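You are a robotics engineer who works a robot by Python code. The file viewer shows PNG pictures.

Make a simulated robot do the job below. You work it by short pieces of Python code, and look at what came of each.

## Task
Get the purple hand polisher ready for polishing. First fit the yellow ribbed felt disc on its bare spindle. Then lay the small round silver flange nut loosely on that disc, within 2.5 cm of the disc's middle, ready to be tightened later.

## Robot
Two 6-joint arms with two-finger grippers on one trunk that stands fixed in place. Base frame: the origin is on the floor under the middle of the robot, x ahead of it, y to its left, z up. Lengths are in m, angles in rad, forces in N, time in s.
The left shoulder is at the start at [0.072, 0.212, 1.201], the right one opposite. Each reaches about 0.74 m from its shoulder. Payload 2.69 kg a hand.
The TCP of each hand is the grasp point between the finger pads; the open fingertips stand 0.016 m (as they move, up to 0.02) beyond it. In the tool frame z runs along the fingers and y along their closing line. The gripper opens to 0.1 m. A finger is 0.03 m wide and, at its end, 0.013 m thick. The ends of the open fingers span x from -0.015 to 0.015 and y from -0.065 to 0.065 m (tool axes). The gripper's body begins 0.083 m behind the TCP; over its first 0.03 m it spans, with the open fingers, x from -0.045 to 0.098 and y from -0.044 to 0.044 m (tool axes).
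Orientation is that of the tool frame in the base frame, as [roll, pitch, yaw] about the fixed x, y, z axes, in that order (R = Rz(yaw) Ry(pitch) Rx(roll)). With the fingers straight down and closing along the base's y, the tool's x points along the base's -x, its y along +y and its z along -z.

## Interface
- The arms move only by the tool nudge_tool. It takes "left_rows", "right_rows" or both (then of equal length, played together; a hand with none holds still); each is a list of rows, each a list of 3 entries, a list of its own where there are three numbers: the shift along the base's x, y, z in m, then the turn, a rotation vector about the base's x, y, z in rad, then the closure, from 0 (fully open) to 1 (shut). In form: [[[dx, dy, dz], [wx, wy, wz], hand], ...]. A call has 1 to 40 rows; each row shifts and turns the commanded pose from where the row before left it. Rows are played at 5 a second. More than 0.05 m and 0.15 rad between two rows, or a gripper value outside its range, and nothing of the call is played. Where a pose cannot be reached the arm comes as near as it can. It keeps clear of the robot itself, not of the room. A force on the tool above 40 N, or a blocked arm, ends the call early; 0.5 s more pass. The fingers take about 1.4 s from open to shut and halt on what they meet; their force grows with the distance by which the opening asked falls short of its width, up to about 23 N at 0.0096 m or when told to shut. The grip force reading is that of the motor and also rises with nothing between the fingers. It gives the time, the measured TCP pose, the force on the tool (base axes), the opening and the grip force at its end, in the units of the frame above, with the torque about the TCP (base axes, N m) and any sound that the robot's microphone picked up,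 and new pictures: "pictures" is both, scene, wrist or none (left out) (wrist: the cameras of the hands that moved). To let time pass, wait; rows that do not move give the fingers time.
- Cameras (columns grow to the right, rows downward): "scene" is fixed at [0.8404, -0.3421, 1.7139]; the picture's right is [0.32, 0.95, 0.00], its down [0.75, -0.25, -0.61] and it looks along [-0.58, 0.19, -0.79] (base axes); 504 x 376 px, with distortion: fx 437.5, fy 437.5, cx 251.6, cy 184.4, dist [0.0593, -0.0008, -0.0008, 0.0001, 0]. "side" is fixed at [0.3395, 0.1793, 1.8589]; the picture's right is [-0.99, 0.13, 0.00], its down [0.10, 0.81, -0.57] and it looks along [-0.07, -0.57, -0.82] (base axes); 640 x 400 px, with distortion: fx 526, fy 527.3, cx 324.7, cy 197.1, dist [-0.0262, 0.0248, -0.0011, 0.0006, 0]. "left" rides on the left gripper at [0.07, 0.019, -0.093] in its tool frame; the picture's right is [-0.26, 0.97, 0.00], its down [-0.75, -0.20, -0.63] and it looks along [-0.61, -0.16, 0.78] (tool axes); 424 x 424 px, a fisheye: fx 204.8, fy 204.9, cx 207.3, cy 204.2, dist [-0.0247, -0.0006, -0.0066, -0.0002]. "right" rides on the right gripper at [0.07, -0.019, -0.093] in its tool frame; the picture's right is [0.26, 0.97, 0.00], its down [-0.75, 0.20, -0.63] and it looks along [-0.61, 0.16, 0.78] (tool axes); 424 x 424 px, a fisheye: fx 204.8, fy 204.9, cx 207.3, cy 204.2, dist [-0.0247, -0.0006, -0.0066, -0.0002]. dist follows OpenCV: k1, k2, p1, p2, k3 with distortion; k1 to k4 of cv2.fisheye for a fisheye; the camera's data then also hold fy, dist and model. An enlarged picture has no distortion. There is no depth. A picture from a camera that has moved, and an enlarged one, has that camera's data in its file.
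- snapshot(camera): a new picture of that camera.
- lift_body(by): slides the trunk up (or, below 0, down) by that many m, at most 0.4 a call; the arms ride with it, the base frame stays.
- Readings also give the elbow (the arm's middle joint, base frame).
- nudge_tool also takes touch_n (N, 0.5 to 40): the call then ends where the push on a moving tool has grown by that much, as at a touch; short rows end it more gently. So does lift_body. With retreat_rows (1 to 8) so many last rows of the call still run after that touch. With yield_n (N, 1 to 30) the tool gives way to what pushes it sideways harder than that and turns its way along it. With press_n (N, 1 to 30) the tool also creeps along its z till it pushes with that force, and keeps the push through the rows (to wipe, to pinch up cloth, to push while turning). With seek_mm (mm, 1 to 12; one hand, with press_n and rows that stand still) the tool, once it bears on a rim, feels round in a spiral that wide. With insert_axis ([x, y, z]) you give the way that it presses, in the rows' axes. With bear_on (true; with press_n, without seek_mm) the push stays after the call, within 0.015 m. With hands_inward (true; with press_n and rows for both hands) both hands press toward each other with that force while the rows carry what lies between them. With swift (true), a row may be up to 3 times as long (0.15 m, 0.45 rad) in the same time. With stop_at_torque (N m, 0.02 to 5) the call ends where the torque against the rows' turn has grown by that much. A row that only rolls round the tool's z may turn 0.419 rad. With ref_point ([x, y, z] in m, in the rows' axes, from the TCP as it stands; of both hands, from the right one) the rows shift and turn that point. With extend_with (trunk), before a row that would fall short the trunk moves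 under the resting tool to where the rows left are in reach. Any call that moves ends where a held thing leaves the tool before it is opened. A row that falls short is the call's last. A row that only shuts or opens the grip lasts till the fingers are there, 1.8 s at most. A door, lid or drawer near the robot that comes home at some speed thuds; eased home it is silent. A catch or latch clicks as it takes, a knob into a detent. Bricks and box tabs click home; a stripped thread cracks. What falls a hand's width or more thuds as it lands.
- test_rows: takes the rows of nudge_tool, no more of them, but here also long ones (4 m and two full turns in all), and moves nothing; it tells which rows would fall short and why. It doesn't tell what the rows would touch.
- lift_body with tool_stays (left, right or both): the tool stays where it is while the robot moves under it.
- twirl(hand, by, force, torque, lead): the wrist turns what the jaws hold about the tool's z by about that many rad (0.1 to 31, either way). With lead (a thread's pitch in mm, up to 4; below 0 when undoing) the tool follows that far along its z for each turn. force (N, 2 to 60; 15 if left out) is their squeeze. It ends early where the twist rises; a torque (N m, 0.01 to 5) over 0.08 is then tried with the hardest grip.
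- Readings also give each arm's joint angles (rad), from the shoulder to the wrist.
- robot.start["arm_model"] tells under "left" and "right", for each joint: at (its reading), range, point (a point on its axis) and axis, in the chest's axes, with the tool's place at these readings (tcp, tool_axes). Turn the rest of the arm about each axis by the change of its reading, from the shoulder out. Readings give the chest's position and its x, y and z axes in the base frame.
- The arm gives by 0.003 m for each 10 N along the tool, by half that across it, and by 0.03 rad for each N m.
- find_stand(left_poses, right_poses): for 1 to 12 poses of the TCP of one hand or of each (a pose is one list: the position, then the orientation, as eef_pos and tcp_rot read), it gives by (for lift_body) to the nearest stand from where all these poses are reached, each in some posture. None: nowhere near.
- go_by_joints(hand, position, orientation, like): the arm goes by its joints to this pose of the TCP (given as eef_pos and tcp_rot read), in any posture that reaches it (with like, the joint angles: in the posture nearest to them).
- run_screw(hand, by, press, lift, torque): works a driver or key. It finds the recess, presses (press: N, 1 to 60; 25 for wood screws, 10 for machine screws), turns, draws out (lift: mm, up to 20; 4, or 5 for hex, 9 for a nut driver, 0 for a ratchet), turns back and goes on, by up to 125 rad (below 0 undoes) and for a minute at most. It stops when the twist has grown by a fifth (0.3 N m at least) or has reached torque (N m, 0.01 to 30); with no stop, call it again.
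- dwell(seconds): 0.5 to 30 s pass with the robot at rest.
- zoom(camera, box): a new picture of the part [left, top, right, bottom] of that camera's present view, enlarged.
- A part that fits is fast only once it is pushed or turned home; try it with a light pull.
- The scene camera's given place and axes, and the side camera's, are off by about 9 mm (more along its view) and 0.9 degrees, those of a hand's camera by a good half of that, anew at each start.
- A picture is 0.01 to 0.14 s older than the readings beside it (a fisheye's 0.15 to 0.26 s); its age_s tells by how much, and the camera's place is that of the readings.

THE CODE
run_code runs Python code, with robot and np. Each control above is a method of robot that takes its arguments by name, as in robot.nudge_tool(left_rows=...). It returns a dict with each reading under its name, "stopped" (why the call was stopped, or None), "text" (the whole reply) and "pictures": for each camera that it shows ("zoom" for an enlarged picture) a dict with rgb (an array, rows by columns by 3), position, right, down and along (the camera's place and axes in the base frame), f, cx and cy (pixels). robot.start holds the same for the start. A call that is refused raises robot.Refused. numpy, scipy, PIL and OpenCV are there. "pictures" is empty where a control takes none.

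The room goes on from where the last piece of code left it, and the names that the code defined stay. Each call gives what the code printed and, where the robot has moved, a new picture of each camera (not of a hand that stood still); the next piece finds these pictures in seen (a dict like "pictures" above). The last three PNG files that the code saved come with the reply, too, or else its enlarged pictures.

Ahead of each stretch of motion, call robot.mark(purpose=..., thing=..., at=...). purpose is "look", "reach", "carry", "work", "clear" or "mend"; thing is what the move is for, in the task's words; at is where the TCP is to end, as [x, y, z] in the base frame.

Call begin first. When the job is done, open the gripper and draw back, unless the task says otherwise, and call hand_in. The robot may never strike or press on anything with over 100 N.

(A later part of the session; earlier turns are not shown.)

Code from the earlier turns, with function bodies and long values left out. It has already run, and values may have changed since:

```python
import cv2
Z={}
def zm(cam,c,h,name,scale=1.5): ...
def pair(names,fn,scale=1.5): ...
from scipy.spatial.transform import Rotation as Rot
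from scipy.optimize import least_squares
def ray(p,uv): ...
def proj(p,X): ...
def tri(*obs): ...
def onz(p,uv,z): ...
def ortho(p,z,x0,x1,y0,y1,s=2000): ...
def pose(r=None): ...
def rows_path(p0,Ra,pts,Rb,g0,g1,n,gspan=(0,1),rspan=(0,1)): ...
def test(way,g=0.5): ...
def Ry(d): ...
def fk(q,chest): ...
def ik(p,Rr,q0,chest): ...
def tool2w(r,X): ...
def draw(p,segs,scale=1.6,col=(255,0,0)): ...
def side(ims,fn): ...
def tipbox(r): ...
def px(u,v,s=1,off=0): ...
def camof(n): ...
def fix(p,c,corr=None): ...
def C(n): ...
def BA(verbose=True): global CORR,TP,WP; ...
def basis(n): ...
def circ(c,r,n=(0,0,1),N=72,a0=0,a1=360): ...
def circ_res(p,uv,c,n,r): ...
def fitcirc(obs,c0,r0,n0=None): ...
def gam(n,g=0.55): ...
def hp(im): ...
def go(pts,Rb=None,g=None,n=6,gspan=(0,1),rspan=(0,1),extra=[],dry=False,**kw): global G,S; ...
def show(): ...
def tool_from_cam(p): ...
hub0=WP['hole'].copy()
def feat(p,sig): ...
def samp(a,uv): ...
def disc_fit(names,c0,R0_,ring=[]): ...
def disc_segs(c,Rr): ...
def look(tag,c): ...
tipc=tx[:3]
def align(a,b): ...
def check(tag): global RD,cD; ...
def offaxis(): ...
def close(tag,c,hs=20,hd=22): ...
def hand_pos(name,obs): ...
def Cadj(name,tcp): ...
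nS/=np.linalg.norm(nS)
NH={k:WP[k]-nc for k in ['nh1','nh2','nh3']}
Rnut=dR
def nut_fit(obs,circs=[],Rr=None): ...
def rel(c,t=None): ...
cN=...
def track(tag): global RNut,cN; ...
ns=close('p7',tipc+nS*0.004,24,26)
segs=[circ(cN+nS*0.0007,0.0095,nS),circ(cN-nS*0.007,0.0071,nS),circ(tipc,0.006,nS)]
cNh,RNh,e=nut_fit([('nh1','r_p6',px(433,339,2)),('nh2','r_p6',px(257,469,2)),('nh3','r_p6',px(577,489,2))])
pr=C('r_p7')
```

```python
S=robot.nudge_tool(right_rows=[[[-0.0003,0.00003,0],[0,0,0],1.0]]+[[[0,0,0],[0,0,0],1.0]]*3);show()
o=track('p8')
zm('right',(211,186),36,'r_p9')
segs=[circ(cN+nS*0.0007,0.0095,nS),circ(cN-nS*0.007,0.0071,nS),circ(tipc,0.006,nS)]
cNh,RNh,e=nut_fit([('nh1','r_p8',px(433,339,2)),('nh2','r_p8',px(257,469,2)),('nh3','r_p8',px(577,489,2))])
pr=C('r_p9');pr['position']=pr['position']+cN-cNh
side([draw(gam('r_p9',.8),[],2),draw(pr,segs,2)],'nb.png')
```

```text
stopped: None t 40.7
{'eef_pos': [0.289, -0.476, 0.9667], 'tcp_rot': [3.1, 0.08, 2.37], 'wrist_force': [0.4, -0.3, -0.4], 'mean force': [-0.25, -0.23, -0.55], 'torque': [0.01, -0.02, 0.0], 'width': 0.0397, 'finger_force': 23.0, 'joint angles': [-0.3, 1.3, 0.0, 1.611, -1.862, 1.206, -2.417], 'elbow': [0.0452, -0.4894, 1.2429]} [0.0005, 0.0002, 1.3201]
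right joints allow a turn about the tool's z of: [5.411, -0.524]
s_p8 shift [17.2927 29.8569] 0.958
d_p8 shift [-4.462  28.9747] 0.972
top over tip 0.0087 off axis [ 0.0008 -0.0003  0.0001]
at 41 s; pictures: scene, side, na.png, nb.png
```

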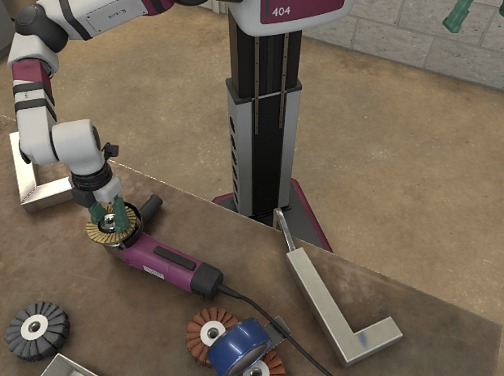

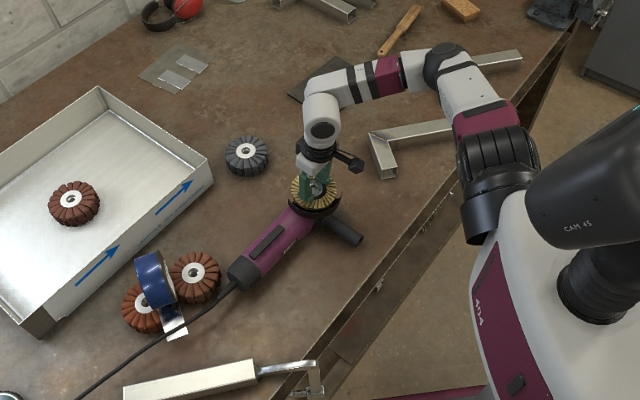

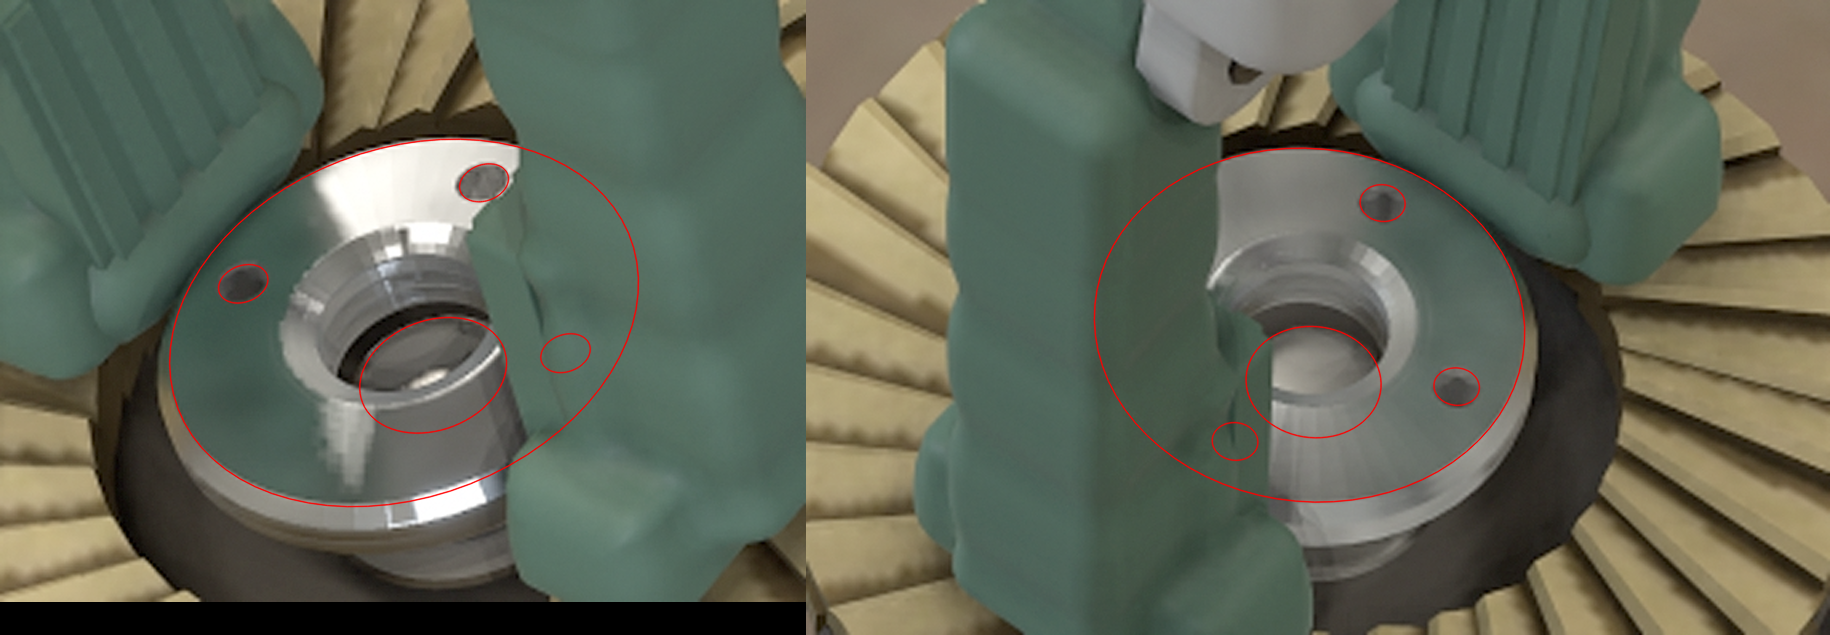

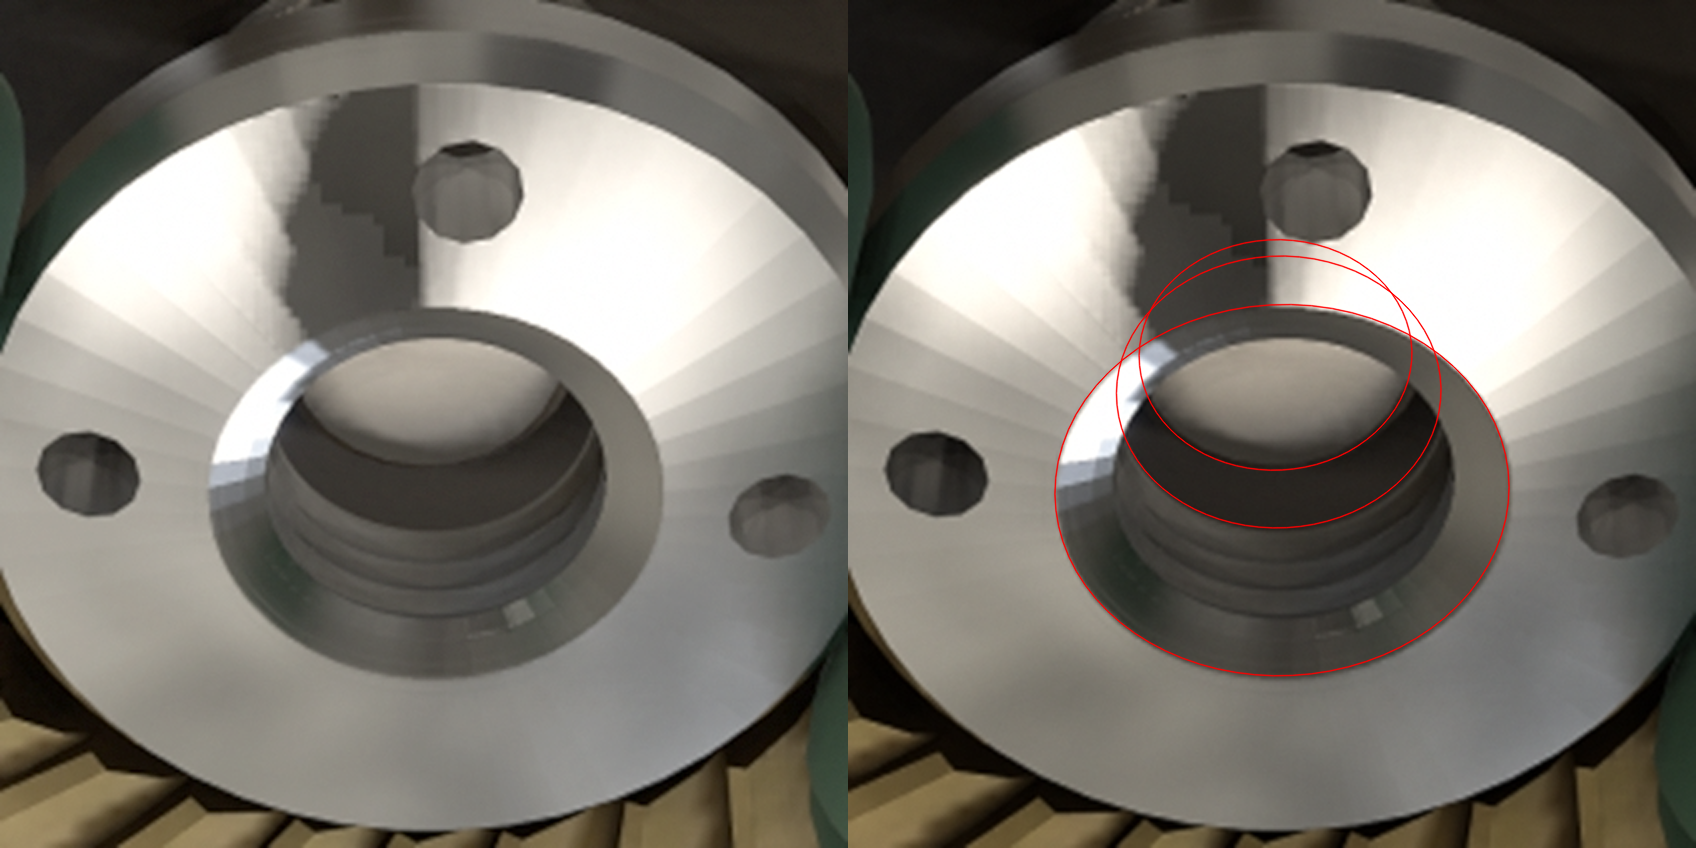

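```python
S=robot.nudge_tool(right_rows=[[[-0.0007,0.0003,0],[0,0,0],1.0],[[0,0,-0.0003],[0,0,0],1.0]]+[[[0,0,0],[0,0,0],1.0]]*2);show()
def fine(tag):
    o=track(tag)
    zm('right',(211,186),36,'r_z'+tag)
    segs=[circ(cN+nS*0.0007,0.0095,nS),circ(cN-nS*0.007,0.0071,nS),circ(tipc,0.006,nS)]
    cNh,RNh,e=nut_fit([('nh1','r_'+tag,px(433,339,2)),('nh2','r_'+tag,px(257,469,2)),('nh3','r_'+tag,px(577,489,2))])
    pr=C('r_z'+tag);pr['position']=pr['position']+cN-cNh
    side([draw(gam('r_z'+tag,.8),[],2),draw(pr,segs,2)],'nb.png');return o
o=fine('p10')
```

```text
stopped: None t 41.6
{'eef_pos': [0.2882, -0.4759, 0.9663], 'tcp_rot': [3.1, 0.08, 2.37], 'wrist_force': [-0.3, -0.7, 0.0], 'mean force': [-0.24, 0.03, -0.6], 'torque': [-0.02, 0.01, -0.01], 'width': 0.0397, 'finger_force': 22.3, 'joint angles': [-0.304, 1.3, 0.0, 1.613, -1.861, 1.203, -2.416], 'elbow': [0.0465, -0.4912, 1.2406]} [0.0006, 0.0001, 1.3201]
right joints allow a turn about the tool's z of: [5.411, -0.524]
s_p10 shift [19.3235 25.7236] 0.96
d_p10 shift [ 1.4585 30.9811] 0.971
top over tip 0.0085 off axis [ 0. -0.  0.]
at 42 s; pictures: scene, side, na.png, nb.png
```

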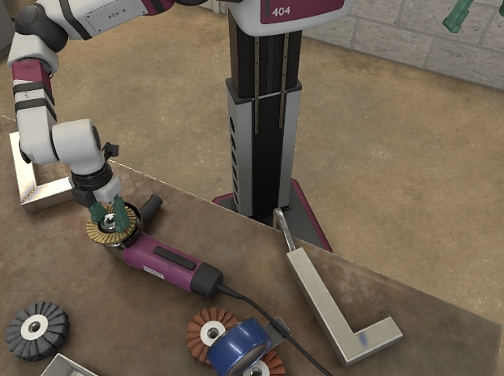

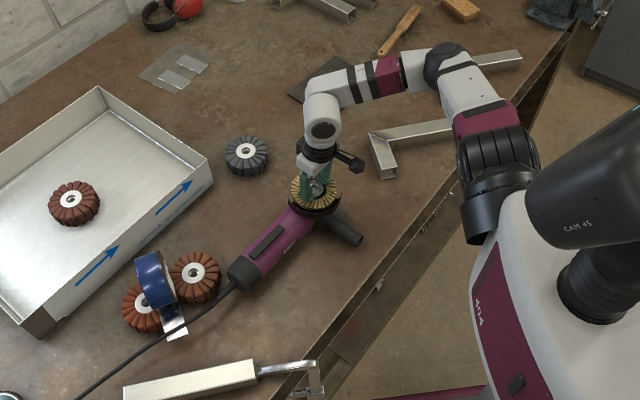

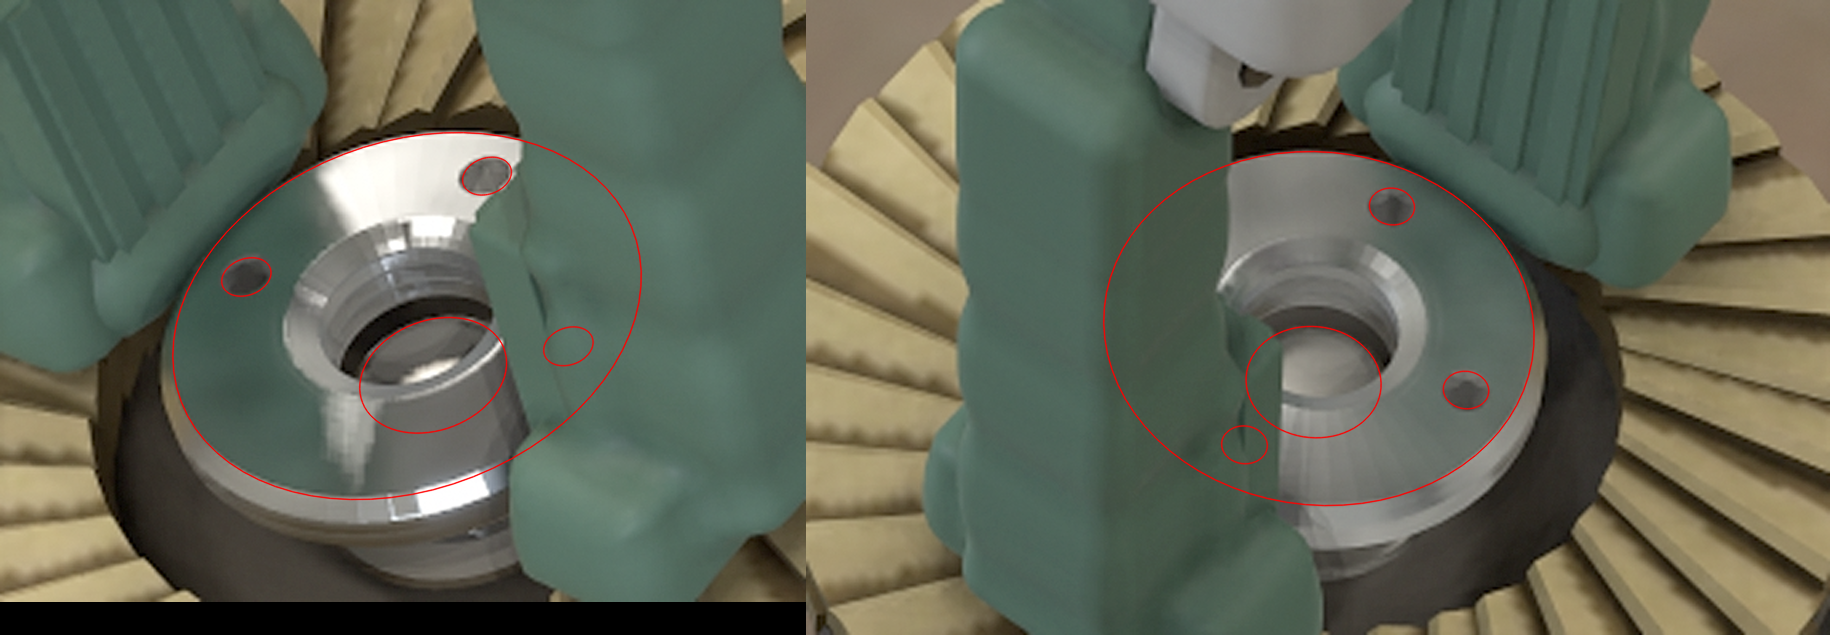

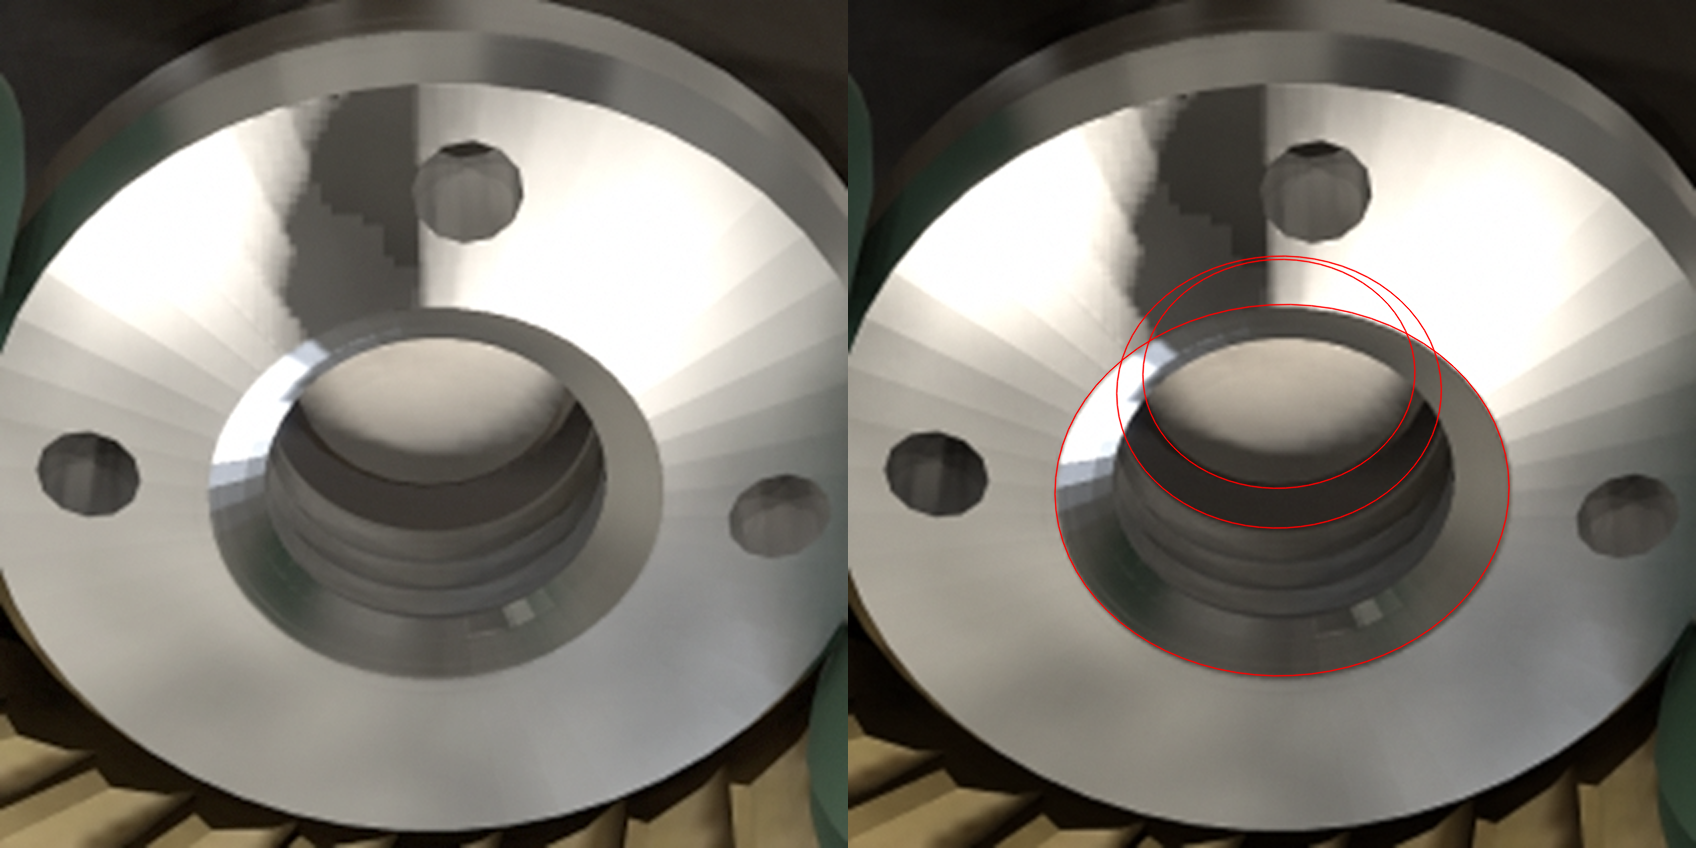

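```python
robot.mark(purpose='clear',thing='small round silver flange nut',at=(pose()[0]+nS*0.08).tolist())
G=0.535
S=robot.nudge_tool(right_rows=[[[0,0,0],[0,0,0],G]]*3);show()
ns=close('q1',tipc,28,30)
side([draw(gam(k,.7),[],1.6) for k in ns],'na.png')
zm('right',(212,180),110,'r_q1');side([draw(gam('r_q1',.7),[],2)],'nb.png')
```

```text
stopped: None t 42.8
{'eef_pos': [0.2884, -0.4757, 0.9664], 'tcp_rot': [3.099, 0.081, 2.371], 'wrist_force': [0.3, 0.5, 0.0], 'mean force': [0.19, 0.08, 0.14], 'torque': [0.01, 0.02, -0.02], 'width': 0.0464, 'finger_force': 0.0, 'joint angles': [-0.302, 1.3, 0.0, 1.613, -1.862, 1.204, -2.416], 'elbow': [0.044, -0.4886, 1.2422]} [0.0005, 0.0005, 1.3201]
right joints allow a turn about the tool's z of: [5.411, -0.524]
at 43 s; pictures: scene, right, side, na.png, nb.png
```

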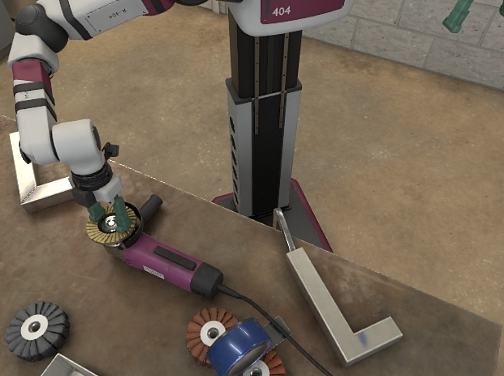

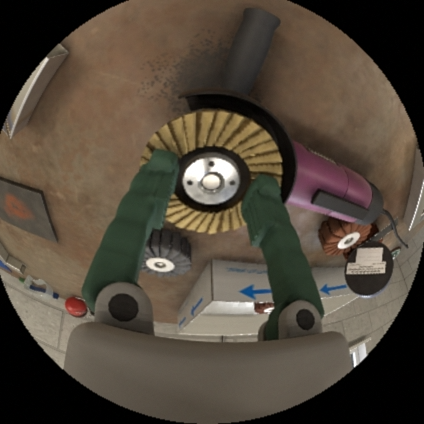

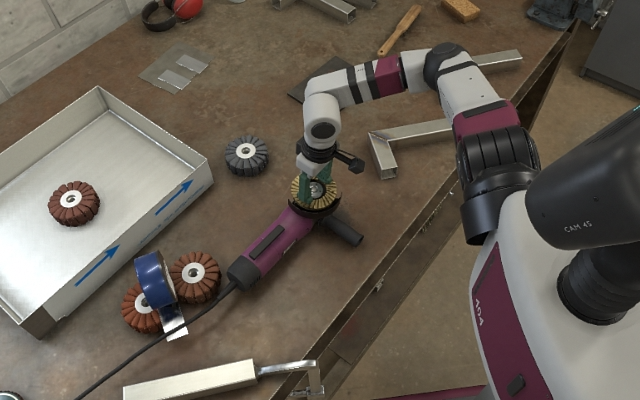

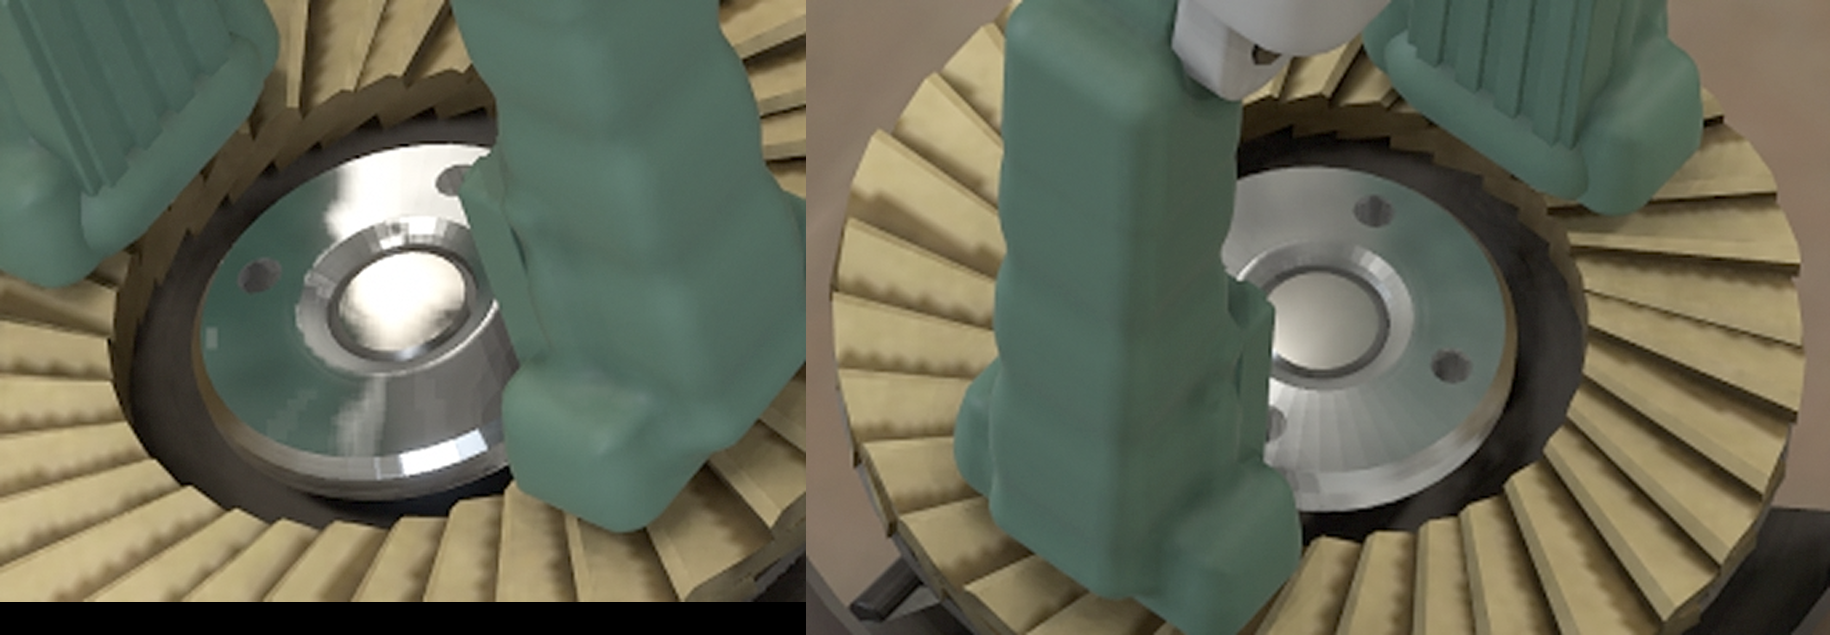

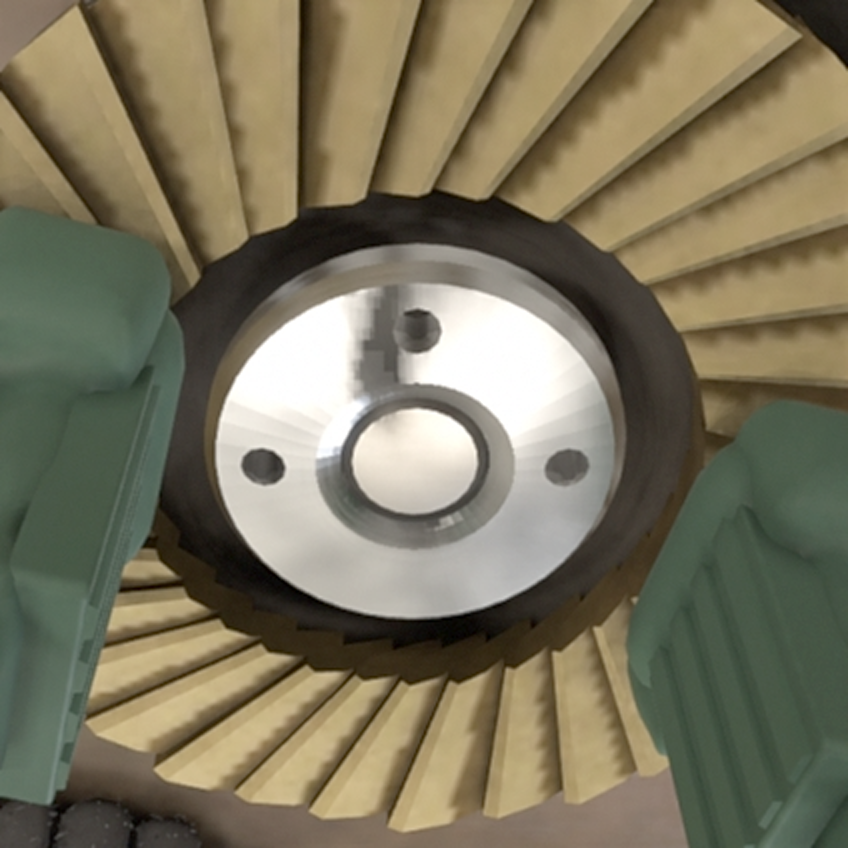

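```python
def nut_fit2(obs,circs):
    def f(x):
        R_=Rot.from_rotvec(x[3:])*Rnut;r=[]
        for k,p,uv in obs:
            X=x[:3]+R_.apply(NH[k]);r+=list((proj(p,X)[0]-uv)/p['f']*((X-p['position'])@p['along'])*1e4)
        for p,uv,rad in circs: r.append(circ_res(p,uv,x[:3],R_.apply([0,0,1]),rad)*5e3)
        return np.r_[r,x[3:]/0.3]
    s=least_squares(f,np.r_[tipc,0,0,0],x_scale=[.001]*3+[.01]*3);return s.x[:3],Rot.from_rotvec(s.x[3:])*Rnut,np.abs(s.fun).max()
a,b=C('s_q1'),C('d_q1')
cF,RF,e=nut_fit2([('nh2',a,px(260,275,1.6)),('nh1',a,px(457,181,1.6)),('nh1',b,px(1451,366,1.6,806)),('nh2',b,px(1374,211,1.6,806))],
 [(a,px(u,v,1.6),0.019) for u,v in [(201,340),(225,255),(300,185),(400,146),(470,144),(230,415),(300,452),(380,455),(460,432)]]+[(b,px(u,v,1.6,806),0.019) for u,v in [(1250,176),(1320,167),(1420,193),(1480,245),(1506,320),(1480,400),(1420,450),(1330,472)]])
print(cF,e,RF.apply([0,0,1]),np.degrees(np.arccos(RF.apply([0,0,1])@nS)));rel(cF)
h=C('r_q1')
cF2,RF2,e=nut_fit2([('nh1',h,px(418,331,2)),('nh2',h,px(263,467,2)),('nh3',h,px(566,467,2))],[(h,px(u,v,2),0.019) for u,v in [(217,450),(250,360),(330,297),(415,282),(520,309),(590,375),(614,455),(580,545),(500,604),(415,619),(310,590),(240,530)]])
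print(cF2,e,RF2.apply([0,0,1]),np.degrees(np.arccos(RF2.apply([0,0,1])@nS)))
# the dish's profile, from the earlier pictures, contrast raised
def con(n,lo=50,hi=130):
    p=C(n);p['rgb']=np.clip((p['rgb'].astype(np.float32)-lo)/(hi-lo)*255,0,255).astype(np.uint8);return p
side([draw(con('s_disc3',40,110),[],1.6),draw(con('r_disc2',40,110),[],1.5)],'na.png')
side([draw(con('r_disc6',20,90),[],1.6),draw(con('d_c9',30,110),[],1.6)],'nb.png')
```

```text
[ 0.2897 -0.4766  0.9387] 2.3707984986413178 [-0.0924  0.0159  0.9956] 0.5753140386539873
top over tip 0.0002 off axis [-0.0003 -0.0001 -0.    ]
[ 0.2895 -0.477   0.9393] 1.8141411053657421 [-0.1047  0.0152  0.9944] 1.2534628921548516
at 43 s; pictures: na.png, nb.png
```

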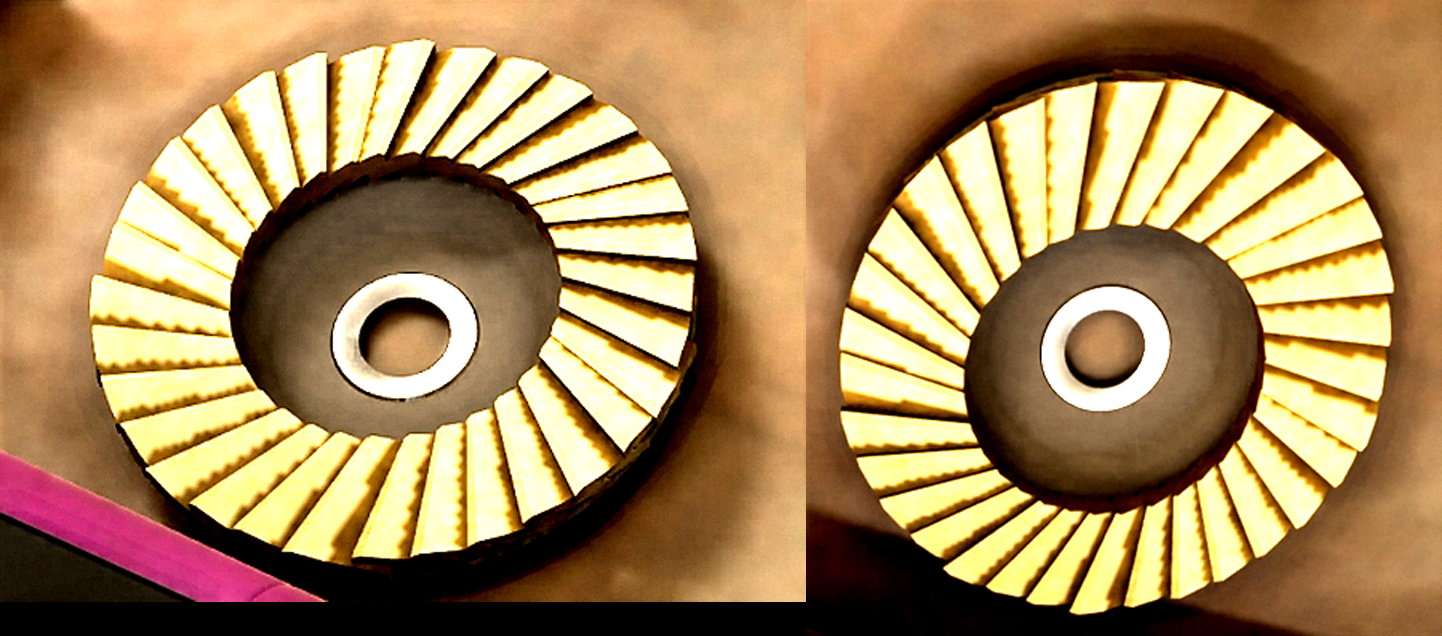

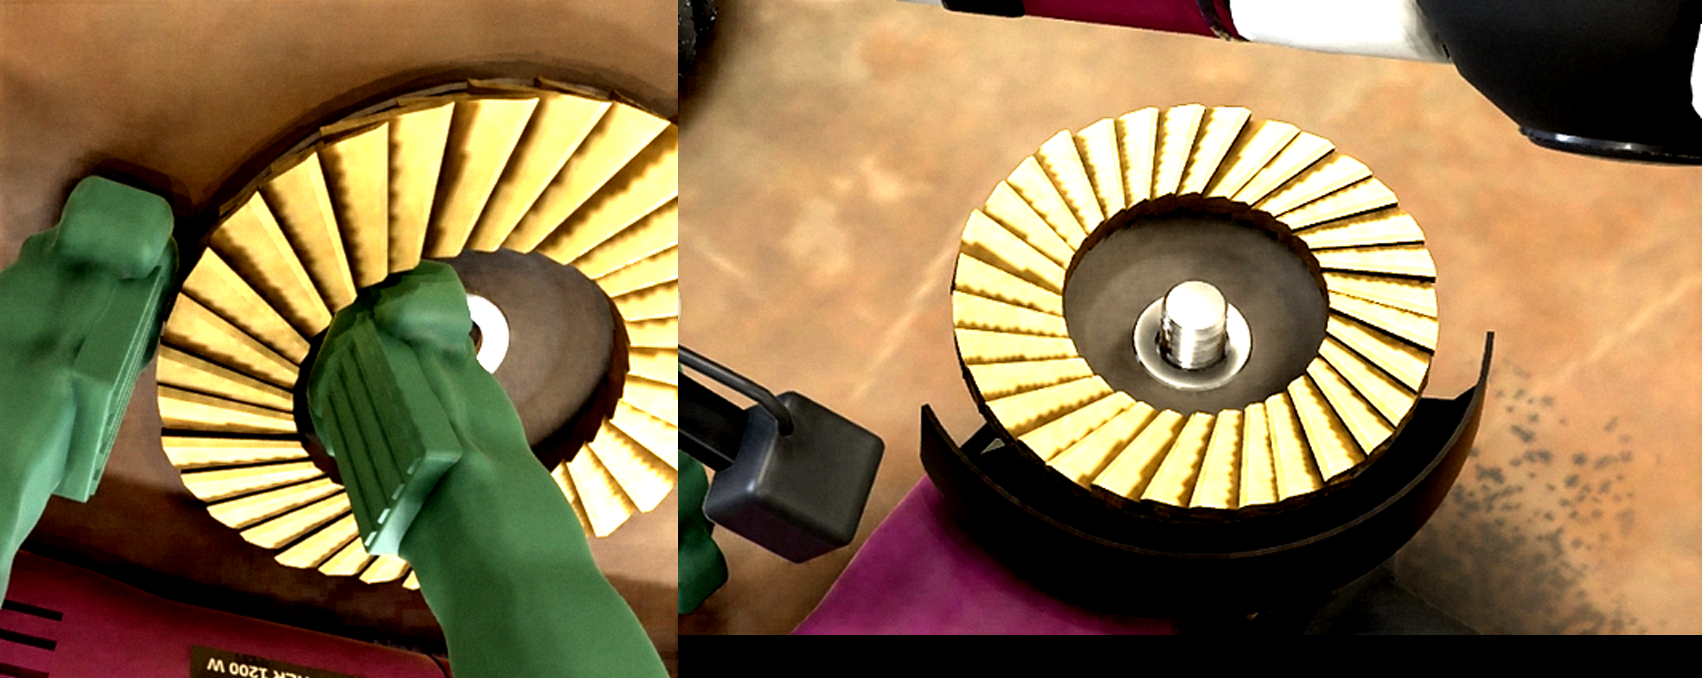

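```python
from scipy.ndimage import gaussian_filter,gaussian_filter1d
views=['s_disc3','s_disc2','d_disc','d_disc2','r_disc2','r_disc3']
G_={n:np.log(Z[n]['rgb'].astype(np.float32).mean(2)+5) for n in views}
th=np.radians(np.arange(0,360,1.0))
def ringtex(n,r,h,dr=0.001):
    rs=r+np.linspace(-dr,dr,5)
    X=np.stack([np.outer(rs,np.cos(th)),np.outer(rs,np.sin(th)),np.full((5,360),h)],-1).reshape(-1,3)+hub0
    p=C(n);uv=proj(p,X);im=p['rgb'].astype(np.float32)
    v=samp(G_[n],uv).reshape(5,360)
    R_,G2,B=[samp(im[...,i],uv).reshape(5,360) for i in range(3)]
    ok=(R_>25)&((R_-B)/(R_+1)<0.25)&(G2<R_*1.05)&(R_<150)
    ok=gaussian_filter1d(ok.all(0).astype(float),5,mode='wrap')>0.97
    v=gaussian_filter1d(v,1.5,axis=1,mode='wrap')-gaussian_filter1d(v,8,axis=1,mode='wrap')
    return v,ok
hs=np.arange(-0.003,0.0111,0.001)
print('h mm  ',(hs*1000).round(0))
for r in np.arange(0.014,0.0261,0.002):
    sc=[]
    for h in hs:
        T_={n:ringtex(n,r,h) for n in views};cs=[]
        for i,a in enumerate(views):
            for b in views[i+1:]:
                if a[0]==b[0]: continue
                ok=T_[a][1]&T_[b][1]
                if ok.sum()>40: cs.append((np.corrcoef(T_[a][0][:,ok].ravel(),T_[b][0][:,ok].ravel())[0,1],ok.sum()))
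        cs=np.array(cs);sc.append((cs[:,0]*cs[:,1]).sum()/cs[:,1].sum() if len(cs) else np.nan)
    print(round(r,3),np.round(sc,2))
def avg(cam,c,h,name,N=6):
    ims=[zm(cam,c,h,name)['rgb'].astype(np.float32) for i in range(N)];Z[name]['rgb']=np.mean(ims,0);return name
def boost(n,hi=80,g=0.7):
    p=C(n);p['rgb']=(255*np.clip(p['rgb']/hi,0,1)**g).astype(np.uint8);return p
avg('right',(212,176),80,'r_q2',3)
avg('scene',proj(fix(robot.start['pictures']['scene'],'scene'),tipc)[0],26,'s_q2',3);avg('side',proj(fix(robot.start['pictures']['side'],'side'),tipc)[0],28,'d_q2',3)
side([draw(boost('s_q2'),[],1.6),draw(boost('d_q2'),[],1.6)],'na.png');side([draw(boost('r_q2'),[],2.2)],'nb.png')
```

```text
h mm   [-3. -2. -1.  0.  1.  2.  3.  4.  5.  6.  7.  8.  9. 10. 11.]
0.014 [ 0.05  0.13  0.26  0.18  0.09 -0.08 -0.11  0.03  0.07 -0.05  0.04  0.09  0.07 -0.1  -0.13]
0.016 [-0.04  0.1   0.22  0.22  0.13  0.07  0.03  0.01  0.05  0.05  0.01  0.11  0.01 -0.03  0.01]
0.018 [ 0.19  0.31  0.46  0.41  0.33  0.21  0.09  0.   -0.02 -0.02 -0.02 -0.06 -0.   -0.02  0.05]
0.02 [ 0.07  0.25  0.42  0.47  0.36  0.14  0.02 -0.06 -0.05 -0.06 -0.06 -0.02 -0.13 -0.11 -0.01]
0.022 [ 0.19  0.14  0.18  0.32  0.28  0.18  0.05 -0.02 -0.08 -0.07 -0.12 -0.15 -0.16 -0.09 -0.07]
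0.024 [ 0.11  0.11  0.12  0.12  0.06  0.09  0.06  0.11 -0.02 -0.28 -0.2  -0.09  0.04 -0.06 -0.06]
0.026 [  nan -0.13 -0.34 -0.34 -0.17  0.07  0.27  0.26  0.21  0.03 -0.11   nan   nan   nan   nan]
at 43 s; pictures: na.png, nb.png
```

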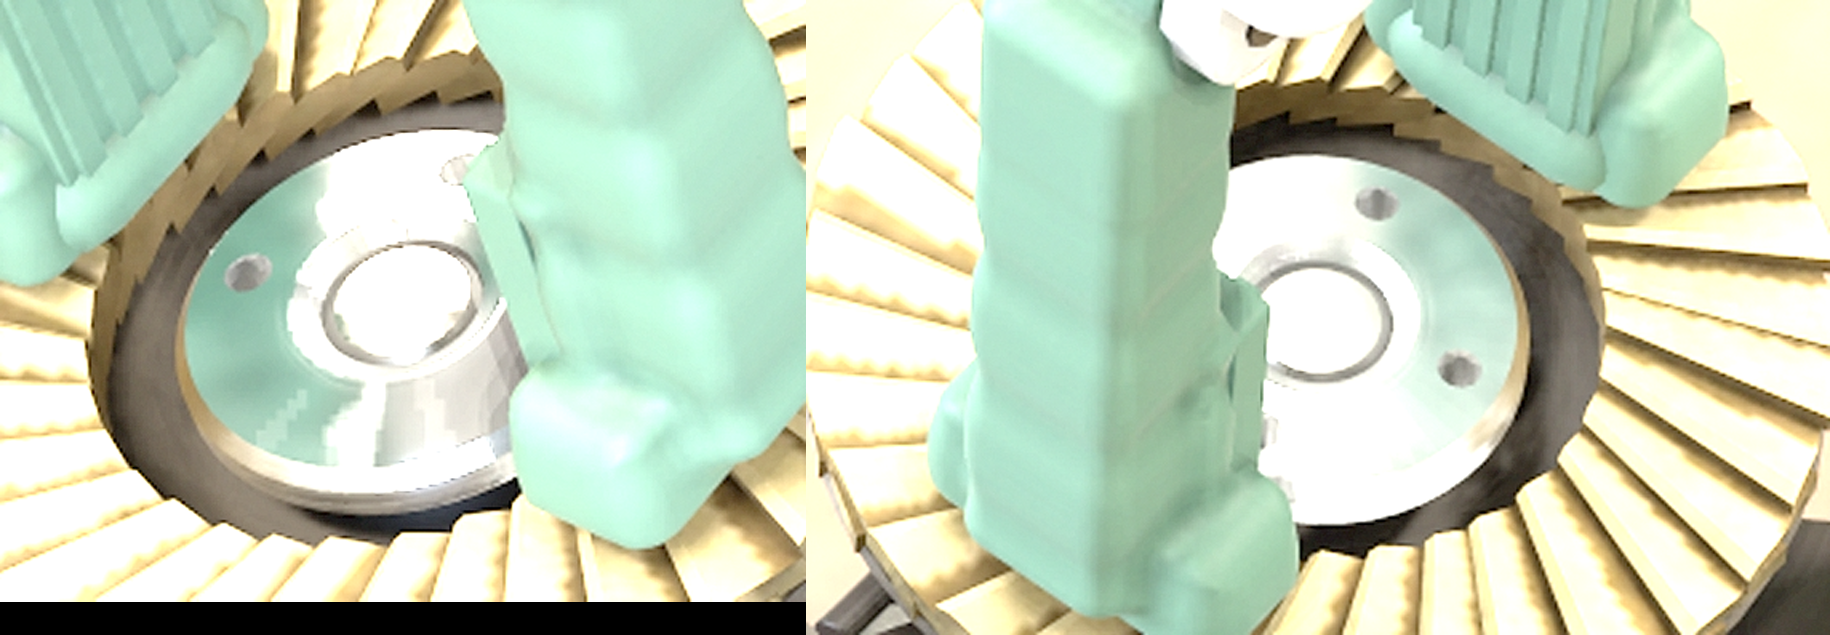

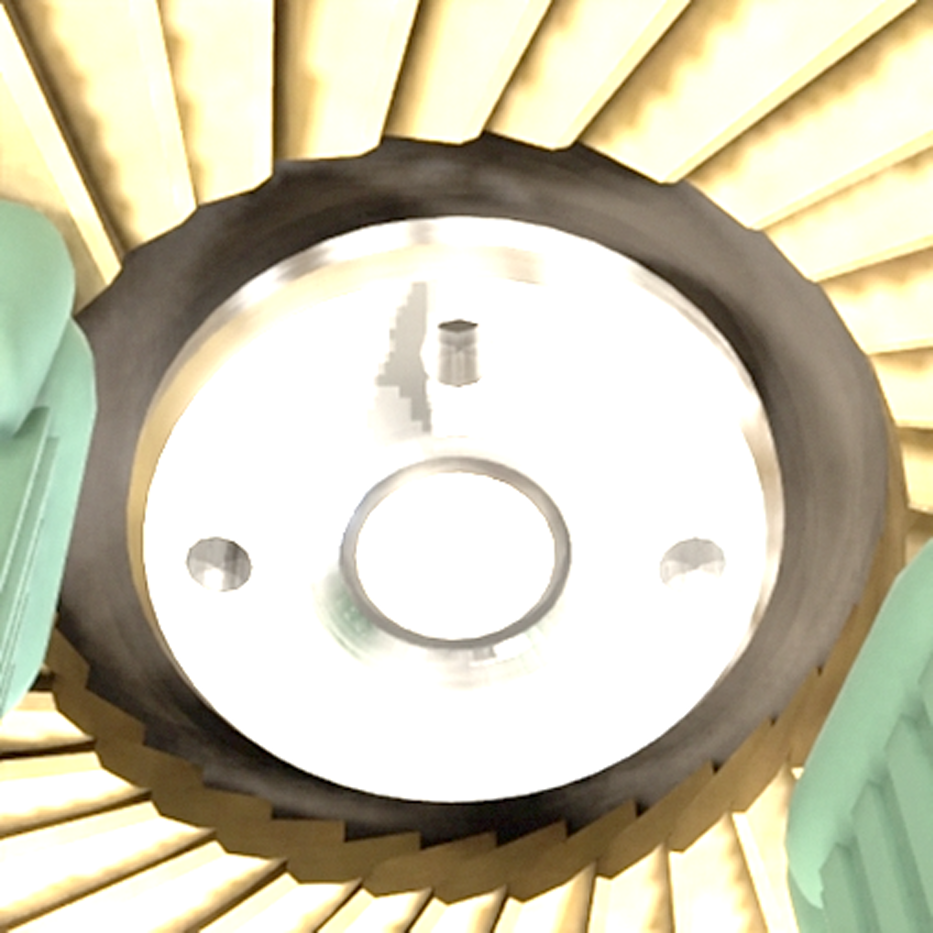

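```python
S=robot.dwell(seconds=3);show()
ns=close('q3',tipc,28,30);zm('right',(212,180),110,'r_q3')
for k in ['s','d','r']:
    A=cv2.cvtColor(Z[k+'_q1']['rgb'],cv2.COLOR_RGB2GRAY).astype(np.float32);B=cv2.cvtColor(Z[k+'_q3']['rgb'],cv2.COLOR_RGB2GRAY).astype(np.float32)
    print(k,np.abs(A-B).mean())
side([draw(gam(k,.7),[circ(cF,0.019,RF.apply([0,0,1]))],1.6) for k in ns],'na.png')
side([draw(gam('r_q1',.7),[],1.8),draw(gam('r_q3',.7),[],1.8)],'nb.png')
```

```text
stopped: None t 45.8
{'eef_pos': [0.2883, -0.4757, 0.9664], 'tcp_rot': [3.099, 0.081, 2.371], 'wrist_force': [0.2, -0.2, 1.2], 'mean force': [0.49, 0.33, 0.59], 'torque': [0.02, 0.01, -0.04], 'width': 0.0464, 'finger_force': 0.0, 'joint angles': [-0.302, 1.3, 0.0, 1.613, -1.862, 1.204, -2.416], 'elbow': [0.044, -0.4886, 1.2422]} [0.0005, 0.0004, 1.3201]

s 1.2047133
d 1.058887
r 5.1918945
at 46 s; pictures: scene, side, na.png, nb.png
```

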